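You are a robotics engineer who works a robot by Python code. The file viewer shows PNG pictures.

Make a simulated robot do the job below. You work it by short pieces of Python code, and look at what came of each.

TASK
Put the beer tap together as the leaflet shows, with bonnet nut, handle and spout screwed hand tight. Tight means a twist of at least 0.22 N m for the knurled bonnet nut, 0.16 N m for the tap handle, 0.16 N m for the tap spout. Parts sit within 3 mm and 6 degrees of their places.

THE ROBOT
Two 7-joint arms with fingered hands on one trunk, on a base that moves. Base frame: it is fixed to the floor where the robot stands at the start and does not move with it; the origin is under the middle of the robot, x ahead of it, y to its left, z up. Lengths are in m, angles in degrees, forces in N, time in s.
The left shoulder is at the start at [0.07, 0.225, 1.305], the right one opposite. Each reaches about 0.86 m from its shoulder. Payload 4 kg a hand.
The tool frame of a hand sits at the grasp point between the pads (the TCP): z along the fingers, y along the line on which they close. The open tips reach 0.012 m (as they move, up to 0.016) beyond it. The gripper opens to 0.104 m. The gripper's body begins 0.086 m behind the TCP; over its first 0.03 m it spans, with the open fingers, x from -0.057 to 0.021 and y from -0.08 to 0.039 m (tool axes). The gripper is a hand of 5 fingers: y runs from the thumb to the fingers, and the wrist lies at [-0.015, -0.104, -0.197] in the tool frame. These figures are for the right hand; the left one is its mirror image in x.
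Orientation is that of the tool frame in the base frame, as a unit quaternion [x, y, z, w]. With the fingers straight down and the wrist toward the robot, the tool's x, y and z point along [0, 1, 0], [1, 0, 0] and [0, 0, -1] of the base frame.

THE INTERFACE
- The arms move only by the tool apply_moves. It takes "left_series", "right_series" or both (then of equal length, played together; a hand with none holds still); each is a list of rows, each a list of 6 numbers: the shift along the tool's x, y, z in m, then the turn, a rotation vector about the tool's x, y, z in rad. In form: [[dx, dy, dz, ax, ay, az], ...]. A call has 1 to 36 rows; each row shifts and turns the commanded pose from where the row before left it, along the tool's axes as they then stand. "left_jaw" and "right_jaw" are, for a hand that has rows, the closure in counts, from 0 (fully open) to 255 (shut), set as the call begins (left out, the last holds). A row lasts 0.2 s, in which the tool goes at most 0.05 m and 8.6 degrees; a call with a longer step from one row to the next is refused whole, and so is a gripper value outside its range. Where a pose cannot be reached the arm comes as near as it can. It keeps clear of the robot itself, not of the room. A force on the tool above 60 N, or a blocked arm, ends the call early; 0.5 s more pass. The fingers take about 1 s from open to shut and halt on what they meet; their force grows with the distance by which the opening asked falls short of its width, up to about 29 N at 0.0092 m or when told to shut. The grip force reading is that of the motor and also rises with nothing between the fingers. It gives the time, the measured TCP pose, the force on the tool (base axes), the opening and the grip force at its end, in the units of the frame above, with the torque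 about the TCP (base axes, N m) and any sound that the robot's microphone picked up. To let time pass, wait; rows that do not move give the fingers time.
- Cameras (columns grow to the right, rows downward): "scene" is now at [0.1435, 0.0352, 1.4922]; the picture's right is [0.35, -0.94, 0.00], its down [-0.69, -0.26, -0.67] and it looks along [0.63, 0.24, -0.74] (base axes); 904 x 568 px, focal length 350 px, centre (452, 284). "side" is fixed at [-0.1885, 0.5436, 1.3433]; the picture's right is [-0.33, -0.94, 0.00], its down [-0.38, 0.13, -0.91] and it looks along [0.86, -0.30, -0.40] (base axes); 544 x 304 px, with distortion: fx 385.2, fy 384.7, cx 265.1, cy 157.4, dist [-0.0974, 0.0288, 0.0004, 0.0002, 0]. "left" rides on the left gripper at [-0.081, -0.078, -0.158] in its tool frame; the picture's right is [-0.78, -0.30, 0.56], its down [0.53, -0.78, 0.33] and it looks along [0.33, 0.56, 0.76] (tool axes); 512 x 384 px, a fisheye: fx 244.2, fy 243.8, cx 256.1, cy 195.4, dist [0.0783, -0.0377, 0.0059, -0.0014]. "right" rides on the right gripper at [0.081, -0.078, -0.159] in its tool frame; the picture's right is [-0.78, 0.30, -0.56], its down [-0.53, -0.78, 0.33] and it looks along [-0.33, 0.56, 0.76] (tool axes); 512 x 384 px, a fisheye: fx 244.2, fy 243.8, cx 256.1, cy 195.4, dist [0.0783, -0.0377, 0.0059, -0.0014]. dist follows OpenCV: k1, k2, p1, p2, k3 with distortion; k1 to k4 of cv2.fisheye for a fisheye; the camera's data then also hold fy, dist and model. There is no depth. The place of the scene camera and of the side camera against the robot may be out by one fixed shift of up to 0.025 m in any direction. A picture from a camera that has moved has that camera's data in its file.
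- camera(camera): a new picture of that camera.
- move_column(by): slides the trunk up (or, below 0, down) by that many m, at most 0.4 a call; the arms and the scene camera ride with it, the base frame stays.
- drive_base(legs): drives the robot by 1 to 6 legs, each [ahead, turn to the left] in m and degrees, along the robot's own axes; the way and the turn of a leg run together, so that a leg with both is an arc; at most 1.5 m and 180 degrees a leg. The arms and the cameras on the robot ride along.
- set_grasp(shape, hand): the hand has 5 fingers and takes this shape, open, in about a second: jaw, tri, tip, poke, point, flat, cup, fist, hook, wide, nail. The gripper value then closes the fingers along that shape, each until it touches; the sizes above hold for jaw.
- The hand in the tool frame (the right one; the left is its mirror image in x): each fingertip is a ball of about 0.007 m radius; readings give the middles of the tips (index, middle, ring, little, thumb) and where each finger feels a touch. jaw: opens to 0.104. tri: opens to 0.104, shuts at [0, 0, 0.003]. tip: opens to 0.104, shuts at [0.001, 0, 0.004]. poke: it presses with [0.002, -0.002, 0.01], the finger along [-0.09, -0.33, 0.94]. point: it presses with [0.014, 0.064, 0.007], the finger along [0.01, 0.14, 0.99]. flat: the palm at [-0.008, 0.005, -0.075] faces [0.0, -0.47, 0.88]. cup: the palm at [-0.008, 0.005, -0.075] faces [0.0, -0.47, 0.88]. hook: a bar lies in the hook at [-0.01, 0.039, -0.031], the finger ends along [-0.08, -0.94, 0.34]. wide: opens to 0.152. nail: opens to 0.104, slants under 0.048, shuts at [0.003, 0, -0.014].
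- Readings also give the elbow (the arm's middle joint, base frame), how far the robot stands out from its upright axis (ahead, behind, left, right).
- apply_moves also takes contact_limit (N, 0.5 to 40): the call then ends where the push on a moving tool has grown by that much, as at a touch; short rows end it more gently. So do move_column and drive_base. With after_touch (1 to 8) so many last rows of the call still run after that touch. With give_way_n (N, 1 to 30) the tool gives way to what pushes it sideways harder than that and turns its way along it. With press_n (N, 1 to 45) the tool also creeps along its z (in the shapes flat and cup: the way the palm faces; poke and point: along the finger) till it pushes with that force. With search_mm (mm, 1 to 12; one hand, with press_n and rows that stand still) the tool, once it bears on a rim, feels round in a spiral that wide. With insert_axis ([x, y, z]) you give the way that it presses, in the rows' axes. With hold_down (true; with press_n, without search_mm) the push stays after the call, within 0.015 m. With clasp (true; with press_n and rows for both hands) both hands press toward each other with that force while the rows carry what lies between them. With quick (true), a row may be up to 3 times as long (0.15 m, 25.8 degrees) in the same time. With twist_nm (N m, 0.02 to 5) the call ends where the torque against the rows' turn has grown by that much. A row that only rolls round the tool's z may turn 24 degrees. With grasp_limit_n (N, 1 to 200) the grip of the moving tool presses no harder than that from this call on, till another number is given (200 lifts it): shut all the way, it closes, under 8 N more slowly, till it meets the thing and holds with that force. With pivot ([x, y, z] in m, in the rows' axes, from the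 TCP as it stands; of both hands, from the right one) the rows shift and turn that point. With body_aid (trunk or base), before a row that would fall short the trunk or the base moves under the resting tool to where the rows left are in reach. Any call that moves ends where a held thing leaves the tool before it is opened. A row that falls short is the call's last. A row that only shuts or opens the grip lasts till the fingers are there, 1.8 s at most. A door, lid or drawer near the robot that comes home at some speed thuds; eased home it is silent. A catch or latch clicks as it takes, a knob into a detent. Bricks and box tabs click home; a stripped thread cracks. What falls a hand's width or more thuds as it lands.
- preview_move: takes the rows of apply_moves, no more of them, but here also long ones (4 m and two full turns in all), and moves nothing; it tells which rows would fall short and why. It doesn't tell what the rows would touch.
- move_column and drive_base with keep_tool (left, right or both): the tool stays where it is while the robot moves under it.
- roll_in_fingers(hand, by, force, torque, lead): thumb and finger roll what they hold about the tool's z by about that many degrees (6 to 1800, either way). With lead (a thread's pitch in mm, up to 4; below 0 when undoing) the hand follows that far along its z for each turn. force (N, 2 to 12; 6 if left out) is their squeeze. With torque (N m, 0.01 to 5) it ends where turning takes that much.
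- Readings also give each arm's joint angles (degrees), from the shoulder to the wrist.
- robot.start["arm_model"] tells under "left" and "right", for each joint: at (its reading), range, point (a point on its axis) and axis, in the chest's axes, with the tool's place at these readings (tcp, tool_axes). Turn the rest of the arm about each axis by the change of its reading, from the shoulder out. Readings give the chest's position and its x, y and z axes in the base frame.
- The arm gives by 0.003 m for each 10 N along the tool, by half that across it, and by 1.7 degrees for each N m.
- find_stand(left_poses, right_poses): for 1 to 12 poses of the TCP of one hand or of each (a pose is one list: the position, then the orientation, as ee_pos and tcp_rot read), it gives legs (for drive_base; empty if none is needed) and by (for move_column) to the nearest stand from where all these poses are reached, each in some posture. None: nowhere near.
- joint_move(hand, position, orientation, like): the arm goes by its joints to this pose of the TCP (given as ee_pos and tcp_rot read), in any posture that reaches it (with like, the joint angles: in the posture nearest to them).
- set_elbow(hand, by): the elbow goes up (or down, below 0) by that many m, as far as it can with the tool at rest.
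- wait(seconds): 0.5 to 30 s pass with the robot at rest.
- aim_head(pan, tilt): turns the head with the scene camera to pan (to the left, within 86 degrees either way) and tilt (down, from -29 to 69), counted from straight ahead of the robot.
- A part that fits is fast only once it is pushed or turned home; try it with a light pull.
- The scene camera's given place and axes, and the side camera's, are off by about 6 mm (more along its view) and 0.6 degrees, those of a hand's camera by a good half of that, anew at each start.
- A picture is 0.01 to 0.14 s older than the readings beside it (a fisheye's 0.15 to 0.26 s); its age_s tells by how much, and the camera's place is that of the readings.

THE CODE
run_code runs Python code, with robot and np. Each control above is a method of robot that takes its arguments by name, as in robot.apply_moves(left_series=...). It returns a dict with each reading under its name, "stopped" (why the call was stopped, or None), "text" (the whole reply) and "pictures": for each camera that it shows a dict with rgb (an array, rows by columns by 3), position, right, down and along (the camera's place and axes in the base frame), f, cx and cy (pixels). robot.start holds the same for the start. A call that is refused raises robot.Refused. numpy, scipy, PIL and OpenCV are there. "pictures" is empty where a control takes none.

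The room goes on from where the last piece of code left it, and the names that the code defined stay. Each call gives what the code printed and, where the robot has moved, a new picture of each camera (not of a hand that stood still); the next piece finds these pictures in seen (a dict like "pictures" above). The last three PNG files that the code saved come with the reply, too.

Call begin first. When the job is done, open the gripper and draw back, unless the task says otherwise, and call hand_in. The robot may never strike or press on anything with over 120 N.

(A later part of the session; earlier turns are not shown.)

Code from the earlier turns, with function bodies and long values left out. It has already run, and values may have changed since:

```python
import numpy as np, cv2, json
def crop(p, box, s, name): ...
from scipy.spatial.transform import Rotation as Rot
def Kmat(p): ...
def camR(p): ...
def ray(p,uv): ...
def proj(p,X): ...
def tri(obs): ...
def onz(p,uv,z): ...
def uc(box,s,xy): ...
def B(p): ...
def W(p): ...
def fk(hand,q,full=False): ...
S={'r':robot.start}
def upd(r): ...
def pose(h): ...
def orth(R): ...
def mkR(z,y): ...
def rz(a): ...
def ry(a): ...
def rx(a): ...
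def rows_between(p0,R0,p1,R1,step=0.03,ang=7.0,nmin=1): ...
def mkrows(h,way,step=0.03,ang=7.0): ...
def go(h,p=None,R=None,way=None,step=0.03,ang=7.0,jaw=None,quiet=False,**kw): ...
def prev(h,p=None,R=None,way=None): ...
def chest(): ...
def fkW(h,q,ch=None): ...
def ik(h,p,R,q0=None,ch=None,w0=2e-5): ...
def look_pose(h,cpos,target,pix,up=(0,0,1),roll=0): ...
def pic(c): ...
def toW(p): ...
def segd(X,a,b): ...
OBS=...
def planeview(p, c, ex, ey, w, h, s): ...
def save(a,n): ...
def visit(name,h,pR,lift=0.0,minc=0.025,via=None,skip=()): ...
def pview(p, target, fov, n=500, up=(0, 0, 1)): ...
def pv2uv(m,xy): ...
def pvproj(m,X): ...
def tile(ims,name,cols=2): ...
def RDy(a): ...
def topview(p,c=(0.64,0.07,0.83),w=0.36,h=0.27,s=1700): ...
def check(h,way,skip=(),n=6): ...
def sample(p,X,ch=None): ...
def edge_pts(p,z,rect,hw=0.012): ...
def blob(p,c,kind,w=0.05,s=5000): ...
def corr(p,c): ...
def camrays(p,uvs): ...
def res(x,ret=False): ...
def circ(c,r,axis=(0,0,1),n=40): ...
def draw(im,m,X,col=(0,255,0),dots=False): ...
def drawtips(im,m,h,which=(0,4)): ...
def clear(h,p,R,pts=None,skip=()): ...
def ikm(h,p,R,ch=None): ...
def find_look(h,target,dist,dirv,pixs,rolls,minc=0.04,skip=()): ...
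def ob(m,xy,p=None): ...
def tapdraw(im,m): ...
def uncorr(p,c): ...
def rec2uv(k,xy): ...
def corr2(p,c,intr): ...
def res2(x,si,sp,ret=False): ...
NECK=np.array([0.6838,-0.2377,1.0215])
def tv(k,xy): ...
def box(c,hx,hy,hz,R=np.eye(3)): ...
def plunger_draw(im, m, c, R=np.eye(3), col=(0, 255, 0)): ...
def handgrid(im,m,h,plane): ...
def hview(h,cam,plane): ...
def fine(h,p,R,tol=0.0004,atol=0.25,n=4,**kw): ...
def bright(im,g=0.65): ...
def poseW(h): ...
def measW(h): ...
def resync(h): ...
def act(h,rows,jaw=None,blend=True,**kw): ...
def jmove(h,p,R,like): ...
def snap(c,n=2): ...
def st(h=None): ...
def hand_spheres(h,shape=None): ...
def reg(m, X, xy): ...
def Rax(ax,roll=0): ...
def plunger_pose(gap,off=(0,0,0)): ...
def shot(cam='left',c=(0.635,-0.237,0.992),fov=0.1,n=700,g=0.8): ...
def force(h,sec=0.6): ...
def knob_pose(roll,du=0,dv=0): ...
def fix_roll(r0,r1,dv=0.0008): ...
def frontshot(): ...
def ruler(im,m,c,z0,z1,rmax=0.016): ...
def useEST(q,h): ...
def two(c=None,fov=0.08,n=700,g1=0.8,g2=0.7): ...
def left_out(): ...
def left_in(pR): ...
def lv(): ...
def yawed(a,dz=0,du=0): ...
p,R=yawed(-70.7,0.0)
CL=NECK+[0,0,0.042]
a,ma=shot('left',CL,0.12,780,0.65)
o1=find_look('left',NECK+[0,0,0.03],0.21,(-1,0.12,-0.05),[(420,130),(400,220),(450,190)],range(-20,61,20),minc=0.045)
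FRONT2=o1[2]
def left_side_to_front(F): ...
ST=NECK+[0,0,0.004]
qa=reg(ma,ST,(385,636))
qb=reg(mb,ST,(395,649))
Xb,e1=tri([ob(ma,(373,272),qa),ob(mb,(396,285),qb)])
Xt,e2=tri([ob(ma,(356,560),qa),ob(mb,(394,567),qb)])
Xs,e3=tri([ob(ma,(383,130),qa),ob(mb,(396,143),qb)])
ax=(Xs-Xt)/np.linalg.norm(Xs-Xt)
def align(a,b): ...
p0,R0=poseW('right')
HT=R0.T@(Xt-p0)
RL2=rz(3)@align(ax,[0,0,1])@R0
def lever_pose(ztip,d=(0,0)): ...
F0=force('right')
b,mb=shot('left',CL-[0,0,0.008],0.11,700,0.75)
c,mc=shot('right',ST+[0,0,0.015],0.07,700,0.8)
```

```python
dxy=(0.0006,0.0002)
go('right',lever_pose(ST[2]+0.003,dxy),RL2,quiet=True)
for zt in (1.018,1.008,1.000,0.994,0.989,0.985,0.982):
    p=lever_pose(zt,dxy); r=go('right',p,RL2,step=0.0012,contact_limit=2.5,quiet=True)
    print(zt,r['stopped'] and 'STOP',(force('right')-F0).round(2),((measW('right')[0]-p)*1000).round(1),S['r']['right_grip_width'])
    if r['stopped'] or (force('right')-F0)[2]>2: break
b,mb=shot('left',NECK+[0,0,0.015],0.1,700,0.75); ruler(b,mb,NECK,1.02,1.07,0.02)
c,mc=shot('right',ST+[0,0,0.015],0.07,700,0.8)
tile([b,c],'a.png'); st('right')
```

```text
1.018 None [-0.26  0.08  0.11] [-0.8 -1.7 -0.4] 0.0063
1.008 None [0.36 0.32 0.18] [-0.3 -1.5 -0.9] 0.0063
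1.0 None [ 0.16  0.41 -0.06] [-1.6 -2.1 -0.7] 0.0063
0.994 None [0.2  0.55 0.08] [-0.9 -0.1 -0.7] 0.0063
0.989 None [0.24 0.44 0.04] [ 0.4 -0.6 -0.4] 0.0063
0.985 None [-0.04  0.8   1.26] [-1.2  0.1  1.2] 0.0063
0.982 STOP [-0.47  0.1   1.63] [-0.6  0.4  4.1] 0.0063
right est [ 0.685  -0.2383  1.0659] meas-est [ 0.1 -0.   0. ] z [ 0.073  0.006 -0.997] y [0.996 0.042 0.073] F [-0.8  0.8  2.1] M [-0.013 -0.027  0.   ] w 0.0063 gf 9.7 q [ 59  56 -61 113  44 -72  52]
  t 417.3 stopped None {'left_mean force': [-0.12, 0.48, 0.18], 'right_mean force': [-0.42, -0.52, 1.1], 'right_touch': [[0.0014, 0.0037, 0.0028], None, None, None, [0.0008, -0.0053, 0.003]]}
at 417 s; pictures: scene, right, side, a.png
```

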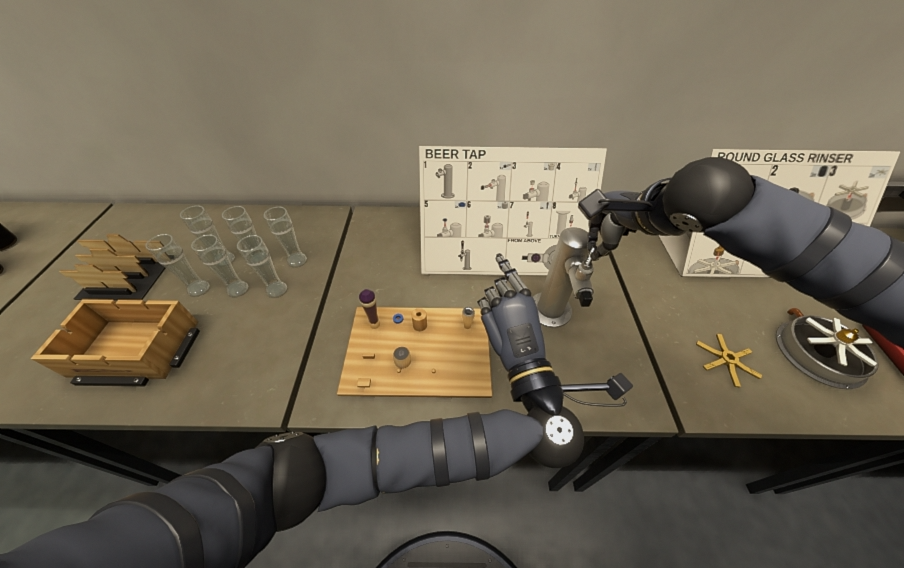

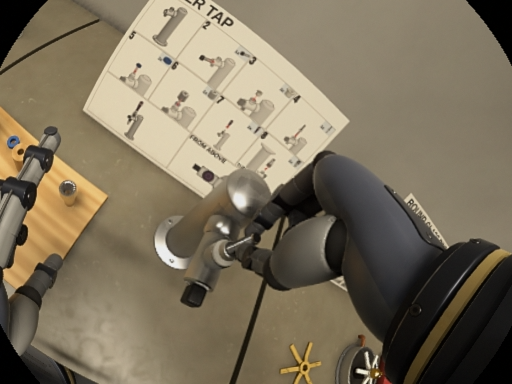

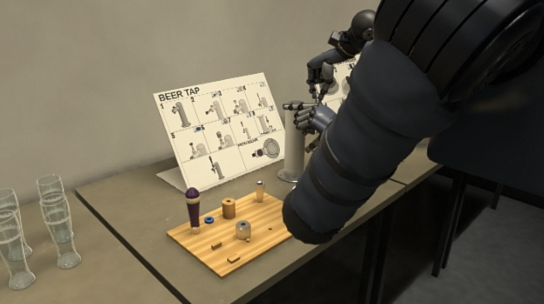

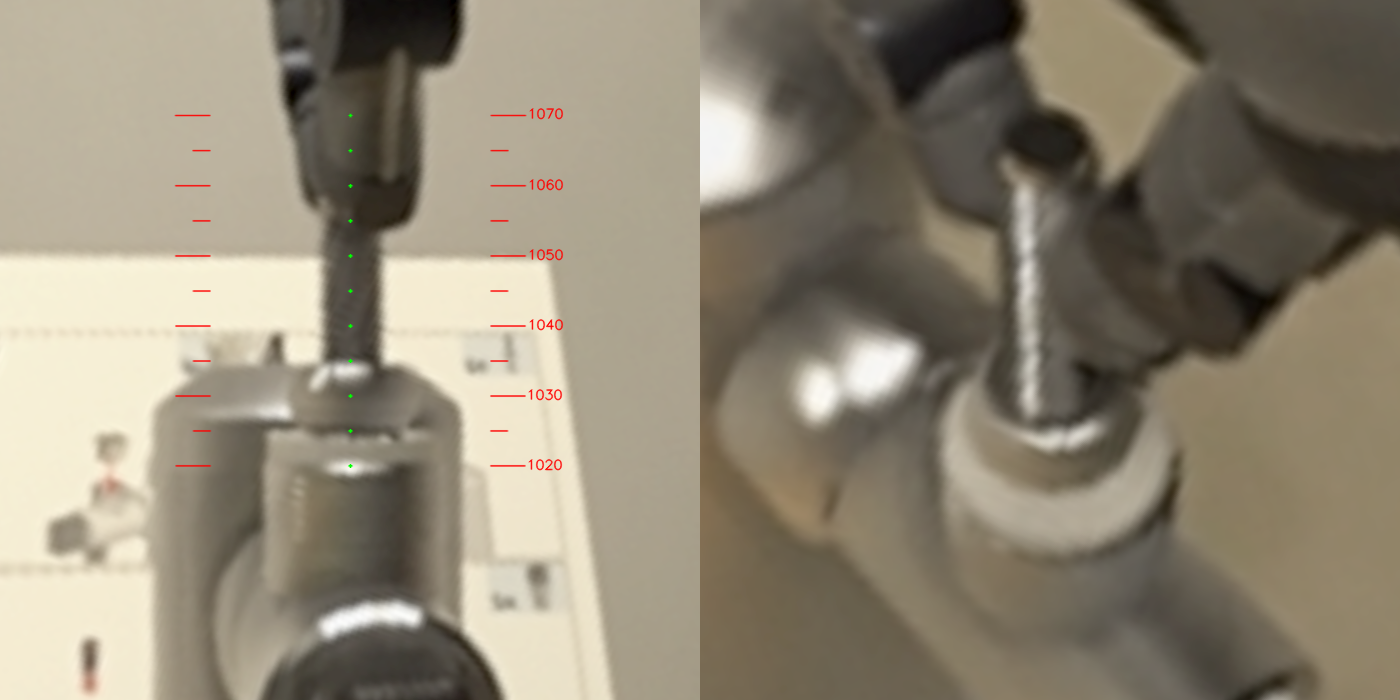

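```python
p0,R0=poseW('right')
go('right',p0-[0,0,0.0015],R0,step=0.0005,quiet=True); print((force('right')-F0).round(2))
go('right',p0,R0,step=0.001,quiet=True)
act('right',[[0]*6],jaw=185)
go('right',p0+[0,0,0.045],R0,step=0.008); force('right')
b,mb=shot('left',NECK+[0,0,0.015],0.1,700,0.75); ruler(b,mb,NECK,1.02,1.075,0.02)
c,mc=shot('right',ST+[0,0,0.015],0.09,700,0.8)
tile([b,c],'a.png')
```

```text
[0.12 0.36 3.05]
right est [ 0.6851 -0.2379  1.1104] meas-est [ 0.4  1.  -1.2] z [ 0.072  0.005 -0.997] y [0.997 0.042 0.072] F [ 0.  -0.2  0.2] M [-0.018  0.008  0.03 ] w 0.0281 gf 0.1 q [ 64  55 -59 114  49 -78  51]
  t 422.8 stopped None {"right joints allow a turn about the tool's z of": [130.0, -200.0]}
at 423 s; pictures: scene, right, side, a.png
```

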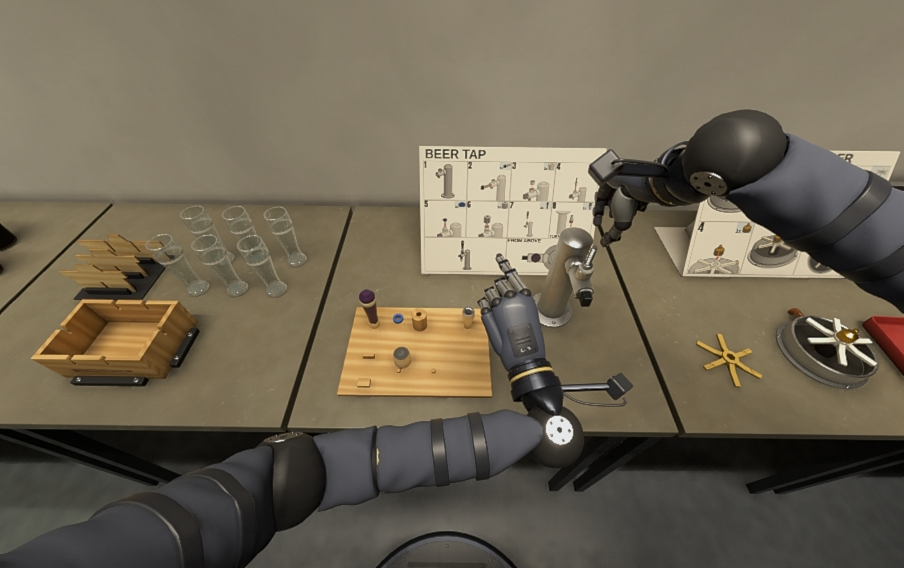

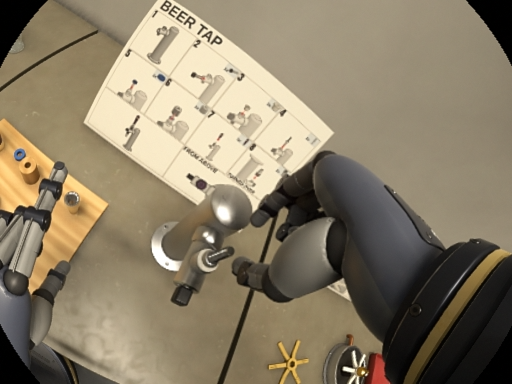

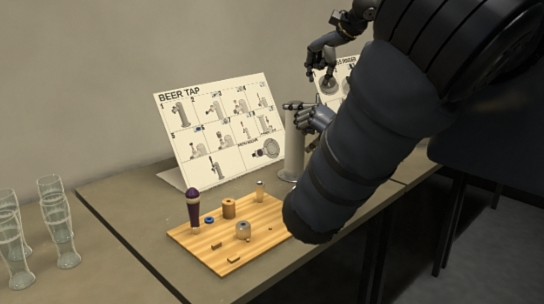

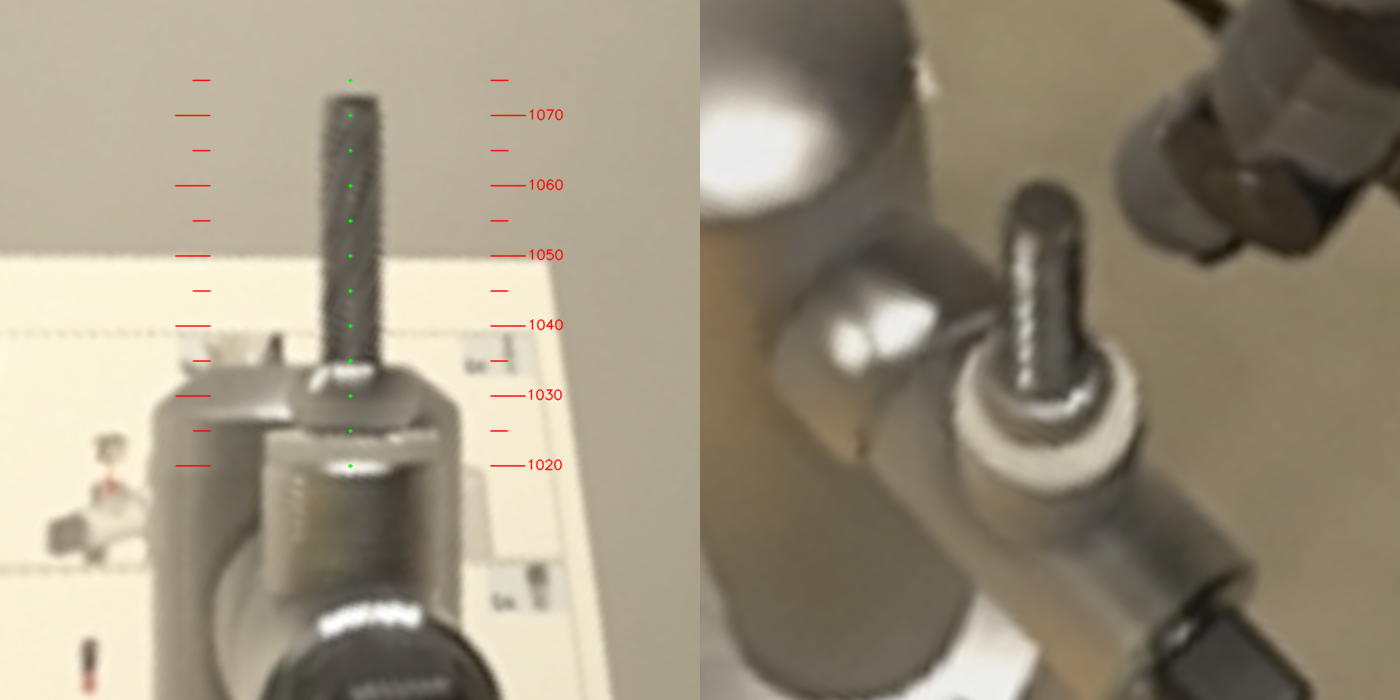

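```python
OBS['stem']=((0.684,-0.2377,1.02),(0.684,-0.2377,1.069),0.006)
left_out()
p0,R0=poseW('right'); go('right',p0+[-0.02,0.03,0.03],R0,quiet=True)
upd(robot.set_grasp(shape='tri',hand='right')); act('right',[[0]*6],jaw=166)
WA=np.array([0.7212,0.1118,0.814])
del OBS['handle']; OBS['handle']=((0.7042,0.1606,0.885),(0.7042,0.1606,0.909),0.0165); OBS['handle2']=((0.7042,0.1606,0.81),(0.7042,0.1606,0.885),0.014)
OBS['lever']=((0.706,0.062,0.81),(0.706,0.062,0.843),0.017)
for a in (0,10,20,30,40):
    print(a,clear('right',WA+[0,0,0.008],RDy(a),skip=('table',)))
RWs=RDy(20); g=WA+[0,0,0.008]-RWs@np.array([0.0,0.0005,0])
way=[((0.66,-0.02,1.08),RWs),(g+[0,0,0.15],RWs),(g+[0,0,0.06],RWs)]
if check('right',way)>0.008:
    go('right',way=way); force('right')
    im,m=pview(useEST(snap('right'),'right'),WA+[0,0,0.03],0.16,800); im=bright(im,0.7); draw(im,m,circ(WA+[0,0,0.004],0.0115),dots=True); drawtips(im,m,'right',(0,1,4)); save(im,'a.png')
```

```text
clearance {'knob': 0.124, 'faucet': 0.127, 'handle': 0.127, 'glasses': 0.129} reach ok
0 {'lever': 0.006, 'handle': 0.01, 'handle2': 0.02}
10 {'lever': 0.01, 'handle': 0.013, 'handle2': 0.023}
20 {'handle': 0.011, 'lever': 0.014, 'handle2': 0.022}
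30 {'lever': 0.008, 'handle': 0.01, 'handle2': 0.021}
40 {'lever': 0.002, 'handle': 0.008, 'handle2': 0.015}
clearance {'handle': 0.024, 'handle2': 0.027, 'lever': 0.031, 'table': 0.063} reach ok
right est [0.7223 0.1115 0.8808] meas-est [ 1.1 -0.1 -0.9] z [-0.002  0.001 -1.   ] y [ 0.941  0.338 -0.002] F [ 0.  -0.4 -0.6] M [ 0.031 -0.004  0.03 ] w 0.0358 gf 0.0 q [ 57  -2 -80  60  28 -56  52]
  t 434.1 stopped None {"right joints allow a turn about the tool's z of": [40.0, -70.0]}
at 435 s; pictures: scene, right, left, side, a.png
```

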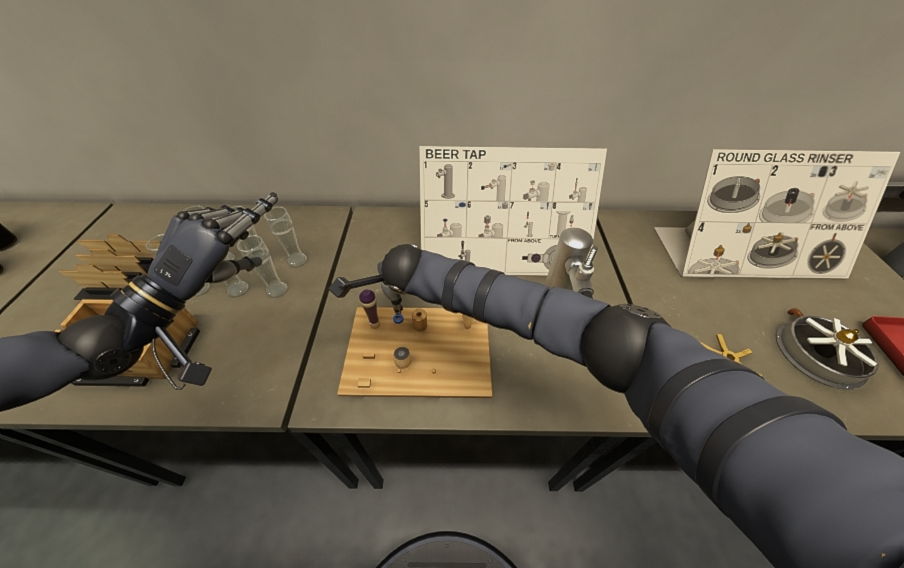

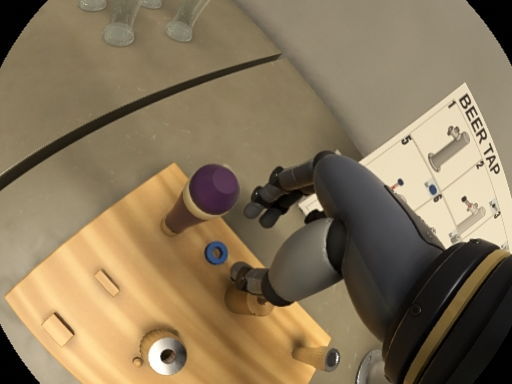

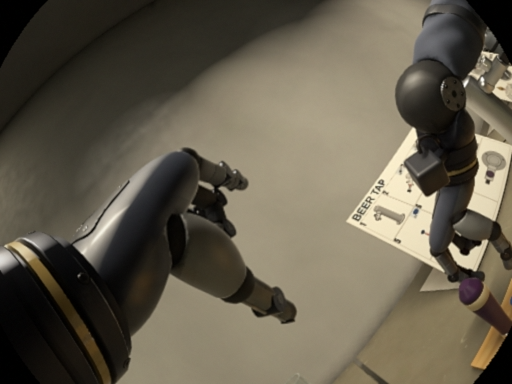

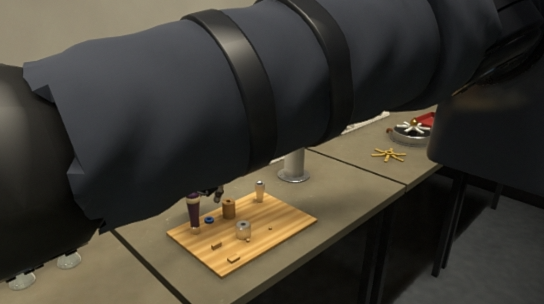

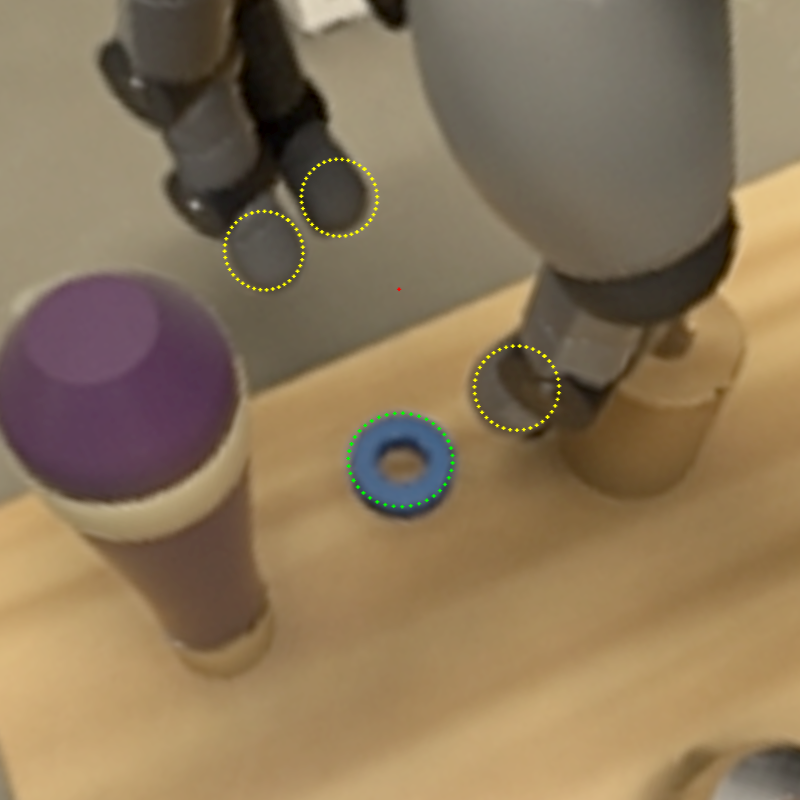

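```python
print(robot.preview_move(right_series=mkrows('right',[(g-[0,0,0.004],RWs)],0.02))['text'][:60])
go('right',g+[0,0,0.015],RWs,step=0.004,contact_limit=2); F0=force('right')
a,m=pview(useEST(snap('right'),'right'),WA+[0,0,0.04],0.2,700); a=bright(a,0.7)
r=go('right',g-[0,0,0.004],RWs,step=0.001,contact_limit=2); print((force('right')-F0).round(2))
im,m=pview(useEST(snap('right'),'right'),WA,0.08,700); im=bright(im,0.7); draw(im,m,circ(WA+[0,0,0.004],0.0115),dots=True); drawtips(im,m,'right',(0,1,4)); tile([a,im],'a.png')
```

```text
every row is in reach
right fingertips at the last pose, as 
right est [0.7207 0.1109 0.8373] meas-est [ 0.  -1.   0.5] z [-0.001  0.001 -1.   ] y [ 0.94   0.343 -0.   ] F [0.2 0.5 0.4] M [0.004 0.009 0.   ] w 0.0358 gf 0.1 q [ 56  -4 -85  52  28 -49  53]
  t 438.1 stopped None {"right joints allow a turn about the tool's z of": [30.0, -30.0]}
right est [0.7199 0.1115 0.8225] meas-est [0. 0. 0.] z [ 0.001  0.001 -1.   ] y [0.939 0.343 0.002] F [-0.8 -0.3  0.2] M [ 0.031 -0.004  0.05 ] w 0.0376 gf 0.1 q [ 54  -5 -85  49  27 -47  53]
  t 442.5 stopped stopped in row 17 (right hand): the force on the tool changed by as much as was asked; the commanded pose now lies on the row's line, as far along as the tool got {'right_touch': [None, [-0.0138, 0.0238, 0.0119], None, None, None], "right joints allow a turn about the tool's z of": [30.0, -30.0], 'stopped in row 17 (right hand)': "the force on the tool changed by as much as was asked; the commanded pose now lies on the row's line, as far along as the tool got"}
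[-0.39  0.07 -0.05]
at 443 s; pictures: scene, right, side, a.png
```

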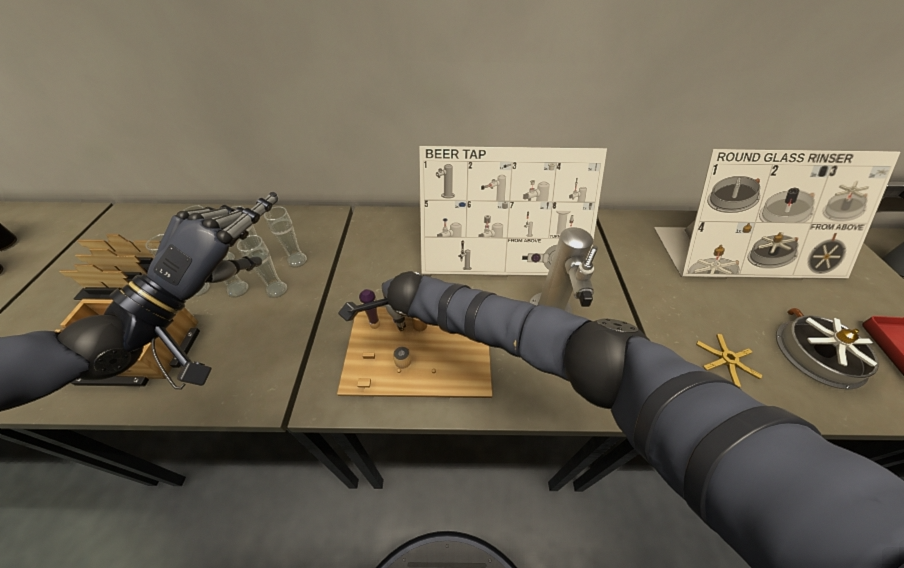

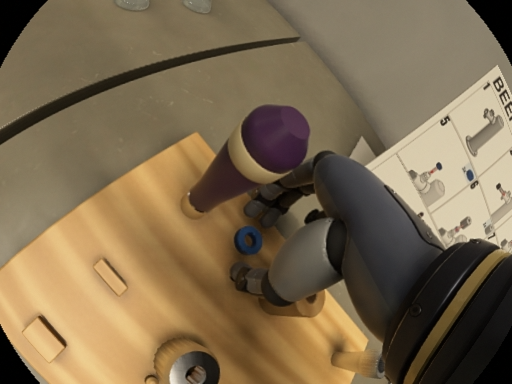

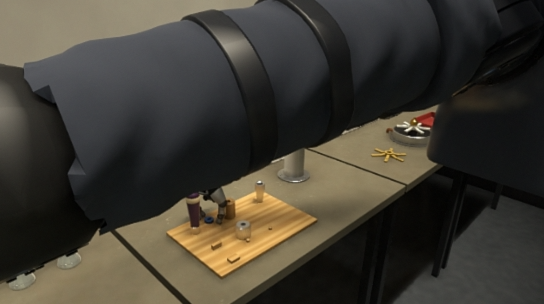

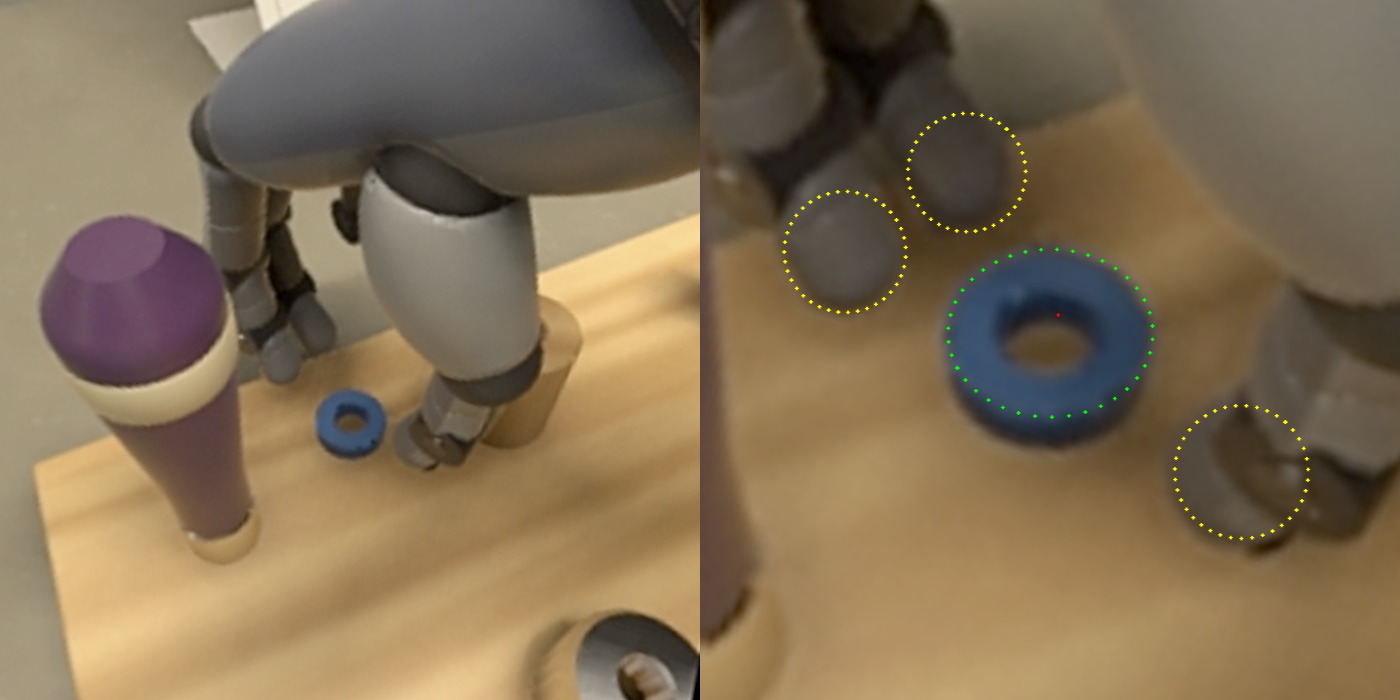

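```python
p0,R0=poseW('right')
go('right',np.r_[g[:2],p0[2]-0.0004],RWs,quiet=True)
act('right',[[0]*6],jaw=255,grasp_limit_n=6); print((force('right')-F0).round(2)); st('right'); print(S['r']['right_fingertips'])
def wv():
    t,R=poseW('right'); im,m=pview(useEST(snap('right'),'right'),t-[0,0,0.006],0.07,600); im=bright(im,0.65); draw(im,m,circ(t-[0,0,0.0042],0.0115),dots=True); return im
ims=[wv()]
p0,R0=poseW('right'); go('right',p0+[0,0,0.008],R0,step=0.002); force('right'); ims.append(wv()); tile(ims,'a.png')
```

```text
[-0.27 -0.41  1.43]
right est [0.7213 0.112  0.8228] meas-est [-1.3  1.3 -0.7] z [ 0.001  0.001 -1.   ] y [0.939 0.343 0.001] F [-0.2 -0.2  1.9] M [0.   0.   0.02] w 0.0146 gf 5.9 q [ 54  -5 -85  49  27 -47  53]
  t 446.0 stopped None {'left_mean force': [0.01, 0.22, -0.04], 'right_mean force': [0.09, -0.29, 1.58], 'right_touch': [[0.0068, 0.0088, 0.0055], [-0.0064, 0.0104, 0.0053], None, None, [0.0012, -0.0112, 0.0063]]}
[[0.009, 0.0121, 0.0038], [-0.0087, 0.0144, 0.0043], [-0.0251, -0.0072, -0.058], [-0.0355, -0.0067, -0.0644], [0.0002, -0.017, 0.0033]]
right est [0.7213 0.1124 0.8306] meas-est [ 0.1  0.9 -0.3] z [-0.001  0.    -1.   ] y [ 0.939  0.343 -0.   ] F [-0.6  0.4 -0.1] M [-0.014  0.018  0.03 ] w 0.0115 gf 4.6 q [ 55  -5 -84  50  28 -48  53]
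  t 447.3 stopped None {"right joints allow a turn about the tool's z of": [30.0, -30.0]}
at 449 s; pictures: scene, right, side, a.png
```

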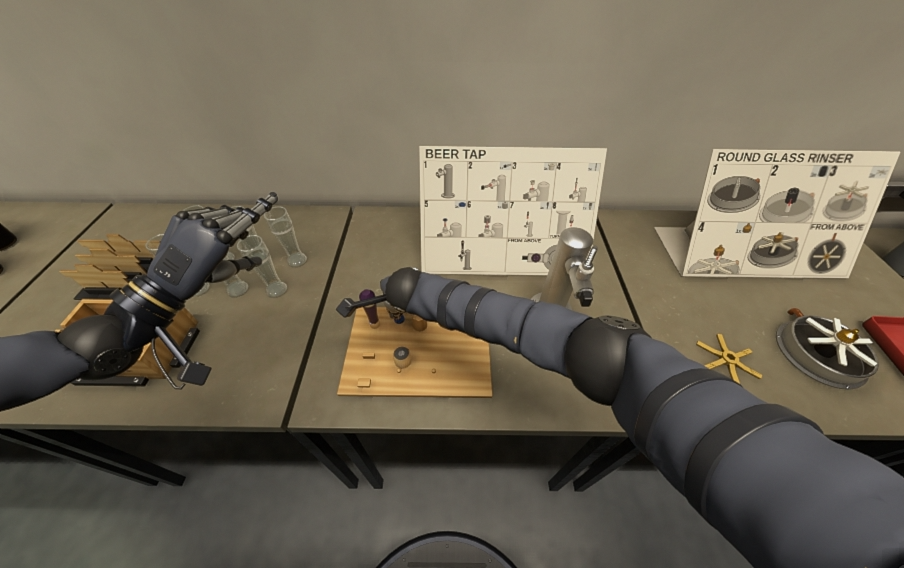

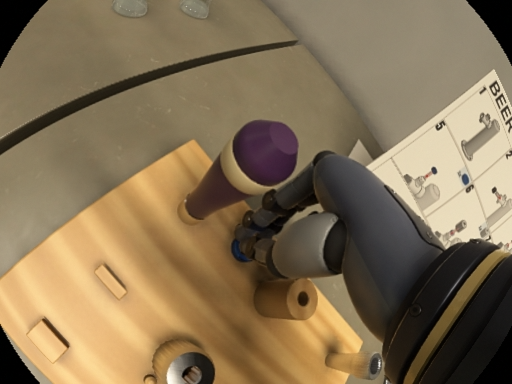

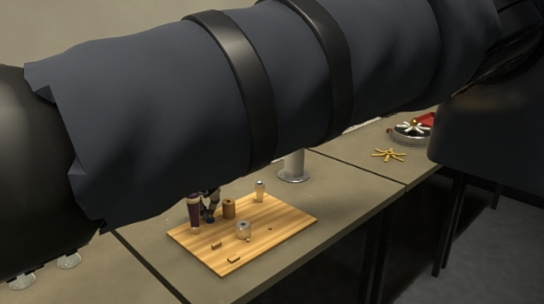

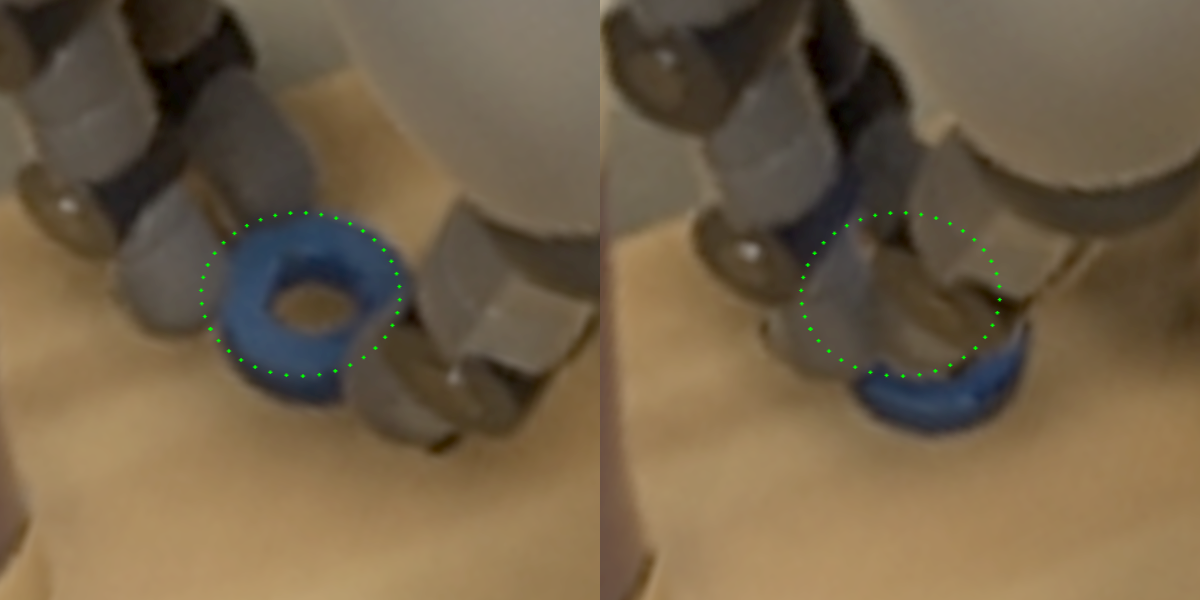

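```python
act('right',[[0]*6],jaw=170)
p0,R0=poseW('right'); RWs=RDy(27)
go('right',way=[(p0+[0,0,0.06],R0),(p0+[0,0,0.16],RWs)],step=0.015,quiet=True)
upd(robot.set_grasp(shape='nail',hand='right')); act('right',[[0]*6],jaw=170); print(S['r']['right_fingertips'],S['r']['right_grip_width'])
NAILC=np.array([0.002,-0.001,-0.0143])
g=np.r_[WA[:2],0.8165]-RWs@NAILC
go('right',g+[0,0,0.04],RWs,step=0.012); force('right')
s=useEST(snap('right'),'right')
b=blob(s,(WA[0],WA[1],0.814),'blue'); print(b)
im,m=pview(s,WA+[0,0,0.02],0.14,800); im=bright(im,0.7); draw(im,m,circ(b[1]+[0,0,0.004],0.0115),dots=True); drawtips(im,m,'right',(0,4)); save(im,'a.png')
```

```text
[[0.0023, 0.0242, -0.0139], [-0.0084, -0.0038, -0.0467], [-0.0253, -0.0065, -0.0558], [-0.0362, -0.0085, -0.062], [0.0008, -0.0247, -0.0141]] 0.0344
right est [0.7222 0.1101 0.8424] meas-est [-1.1 -0.6  0.2] z [-0.001 -0.001 -1.   ] y [ 0.891  0.454 -0.001] F [-0.8 -0.3 -0.7] M [-0.018  0.008 -0.04 ] w 0.035 gf 0.1 q [ 58  -2 -88  53  35 -45  46]
  t 458.4 stopped None {"right joints allow a turn about the tool's z of": [40.0, -20.0]}
(array([234.8202, 247.6001]), array([0.7211, 0.109 , 0.814 ]), 0.024197862243652345, 0.02533974151611328, 0.9999570438243998)
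at 459 s; pictures: scene, right, side, a.png
```

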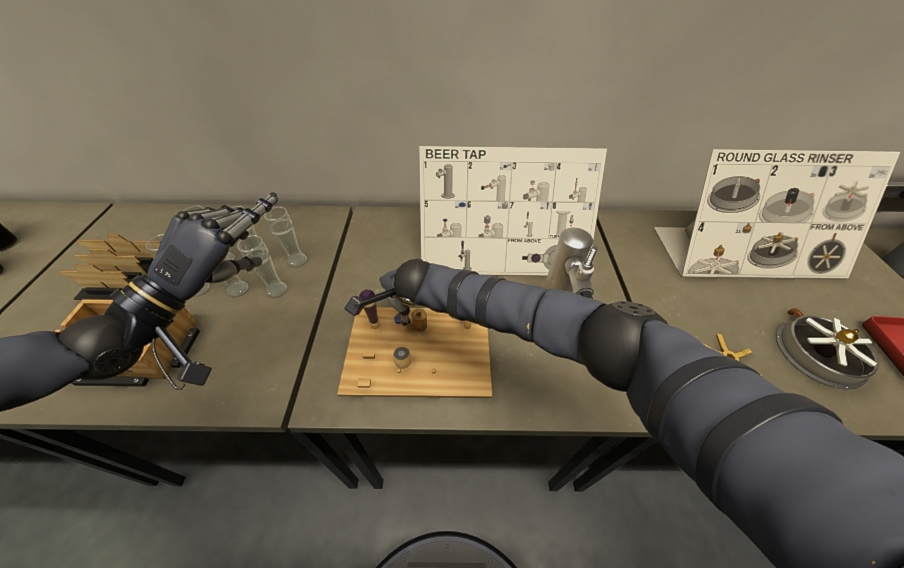

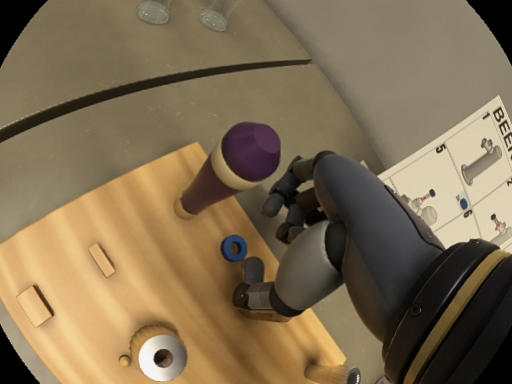

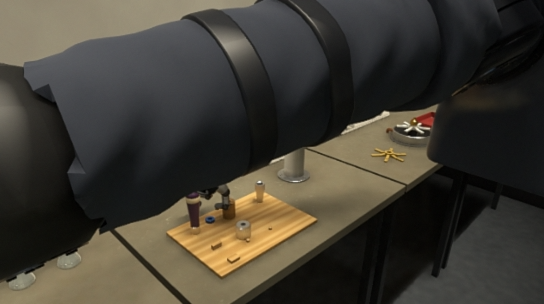

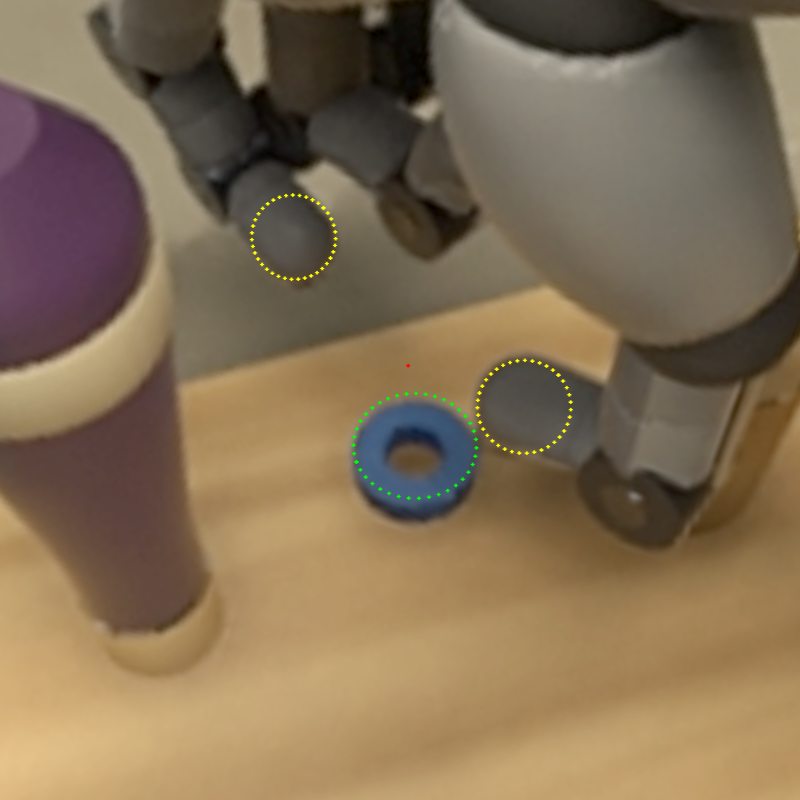

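```python
WA=np.array([0.7207,0.1096,0.814]); g=np.r_[WA[:2],0.8165]-RWs@NAILC
print(robot.preview_move(right_series=mkrows('right',[(g-[0,0,0.004],RWs)],0.02))['text'][:22])
go('right',g+[0,0,0.010],RWs,step=0.003,contact_limit=2,quiet=True); F0=force('right'); print(S['r']['stopped'],S['r'].get('right_touch'))
r=go('right',g-[0,0,0.004],RWs,step=0.001,contact_limit=2); print((force('right')-F0).round(2))
def wv():
    t,R=poseW('right'); c=t+R@NAILC; im,m=pview(useEST(snap('right'),'right'),c,0.07,500); im=bright(im,0.65); draw(im,m,circ(c,0.0115),dots=True); drawtips(im,m,'right',(0,4)); return im
ims=[wv()]
p0,R0=poseW('right'); print((p0+R0@NAILC))
if abs((p0+R0@NAILC)[2]-0.817)<0.0035:
    act('right',[[0]*6]*2,jaw=255,grasp_limit_n=5,press_n=3); print((force('right')-F0).round(2)); st('right'); print(S['r']['right_fingertips']); ims.append(wv())
    p0,R0=poseW('right'); go('right',p0+[0,0,0.008],R0,step=0.004); force('right',1.0); st('right'); ims.append(wv())
tile(ims,'a.png',3)
```

```text
every row is in reach

None None
right est [0.7236 0.108  0.8047] meas-est [0. 0. 0.] z [ 0.003  0.    -1.   ] y [0.89  0.455 0.003] F [ 0.6 -0.6  1.4] M [ 0.047 -0.066 -0.02 ] w 0.0347 gf 0.1 q [ 55  -6 -88  44  34 -38  43]
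  t 465.3 stopped stopped in row 13 (right hand): the force on the tool changed by as much as was asked; the commanded pose now lies on the row's line, as far along as the tool got {'right_touch': [[0.0052, 0.0192, -0.0063], None, None, None, None], "right joints allow a turn about the tool's z of": [30.0, -10.0], 'stopped in row 13 (right hand)': "the force on the tool changed by as much as was asked; the commanded pose now lies on the row's line, as far along as the tool got"}
[ 0.61 -0.12  2.21]
[0.7218 0.1093 0.819 ]
[-0.34 -0.07  3.88]
right est [0.7233 0.1084 0.8044] meas-est [0. 0. 0.] z [ 0.003  0.    -1.   ] y [0.89  0.455 0.003] F [-1.1 -0.5  3.1] M [ 0.054 -0.025  0.02 ] w 0.0181 gf 4.9 q [ 55  -6 -88  43  34 -38  43]
  t 468.4 stopped None {'left_mean force': [-0.13, 0.12, -0.2], 'right_mean force': [-0.39, -0.32, 3.68], 'right_touch': [[0.0028, 0.0109, -0.011], None, None, None, [0.0019, -0.0117, -0.0132]]}
[[0.0033, 0.016, -0.0143], [-0.0091, -0.0033, -0.0571], [-0.0251, -0.0048, -0.0641], [-0.0373, -0.0056, -0.0704], [0.0027, -0.0179, -0.015]]
right est [0.7231 0.1083 0.8109] meas-est [-0.2 -0.1 -1.5] z [ 0.002 -0.002 -1.   ] y [0.89  0.455 0.001] F [-0.3 -0.2  0.3] M [-0.004 -0.009 -0.03 ] w 0.0177 gf 5.0 q [ 55  -5 -87  46  34 -40  44]
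  t 469.3 stopped None {'right_touch': [[0.0017, 0.01, -0.0122], None, None, None, [0.002, -0.0121, -0.0136]], "right joints allow a turn about the tool's z of": [30.0, -20.0]}
right est [0.7231 0.1083 0.8109] meas-est [ 0.1  0.1 -1.6] z [ 0.002 -0.002 -1.   ] y [0.89  0.455 0.001] F [-0.3 -0.3 -0.9] M [0.008 0.018 0.01 ] w 0.0177 gf 4.9 q [ 55  -5 -87  45  34 -40  43]
  t 470.3 stopped None {'left_mean force': [0.04, 0.11, -0.19], 'right_mean force': [0.07, -0.09, 0.03], 'right_touch': [[0.0021, 0.0114, -0.0123], None, None, None, [0.002, -0.0119, -0.0117]]}
at 470 s; pictures: scene, right, side, a.png
```

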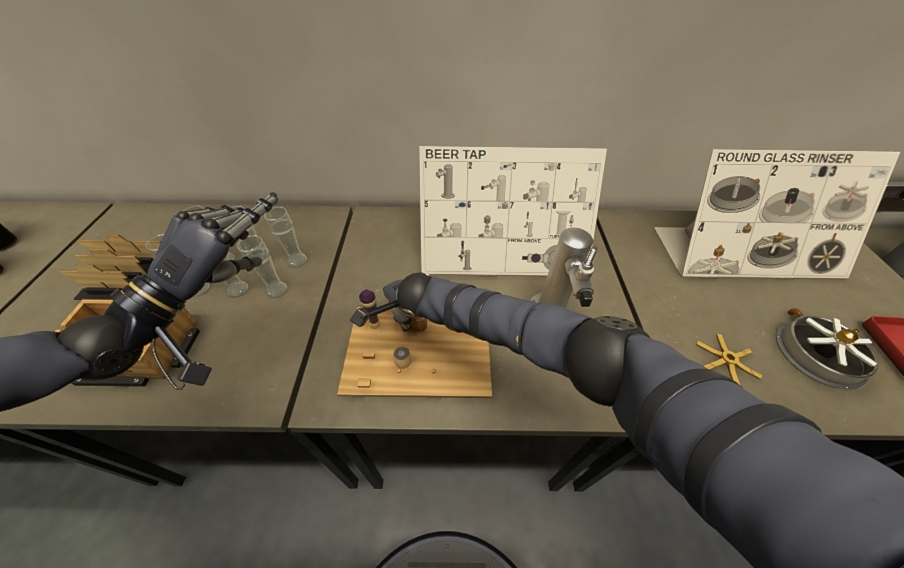

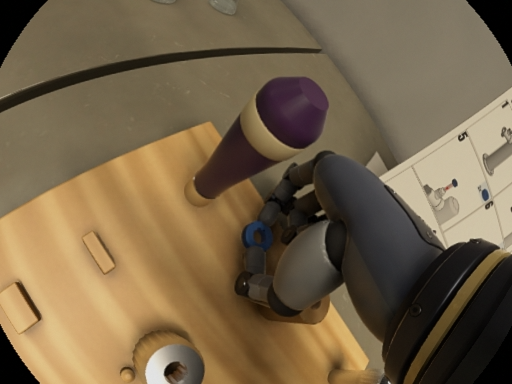

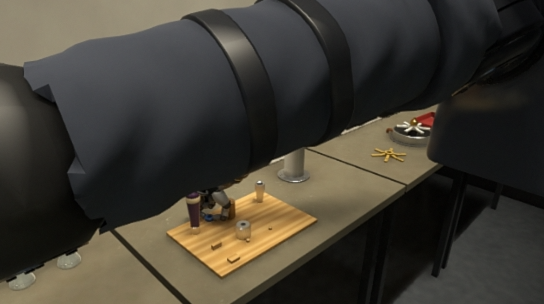

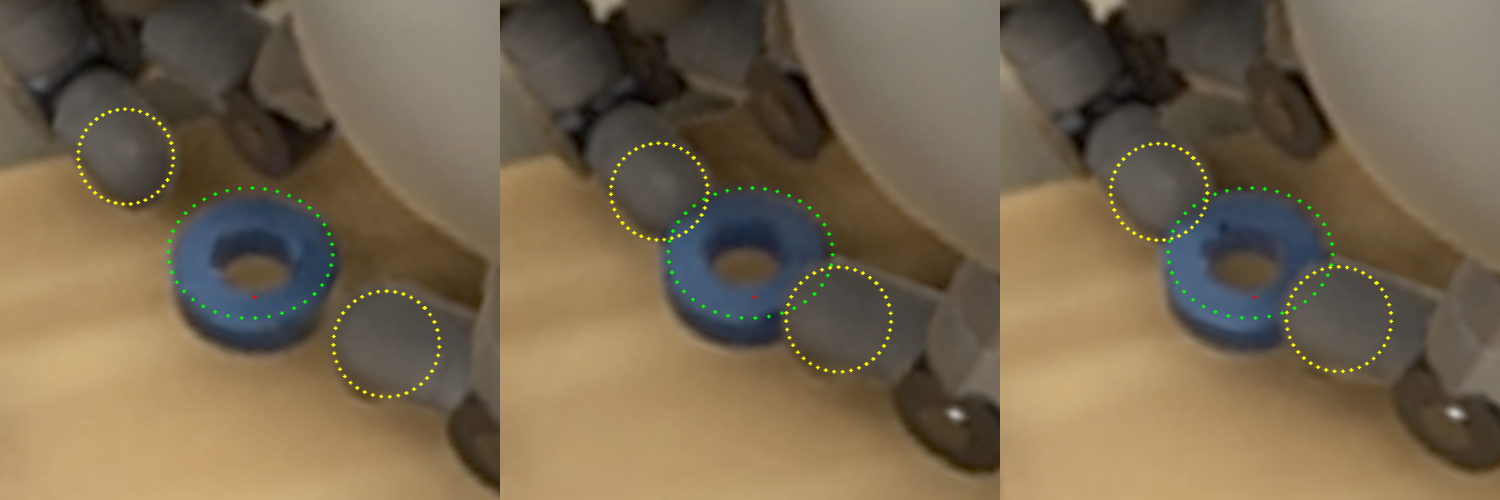

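```python
ims=[wv()]
for i in range(2):
    force('right',7); print(S['r']['right_grip_width'],S['r']['right_grip_force'],S['r'].get('right_touch')); ims.append(wv())
tile(ims,'a.png',3)
```

```text
0.0175 5.0 [[0.0017, 0.0114, -0.011], None, None, None, [0.0014, -0.0118, -0.0123]]
0.0175 5.2 [[0.002, 0.0115, -0.0109], None, None, None, [0.0017, -0.0123, -0.012]]
at 484 s; pictures: scene, side, a.png
```

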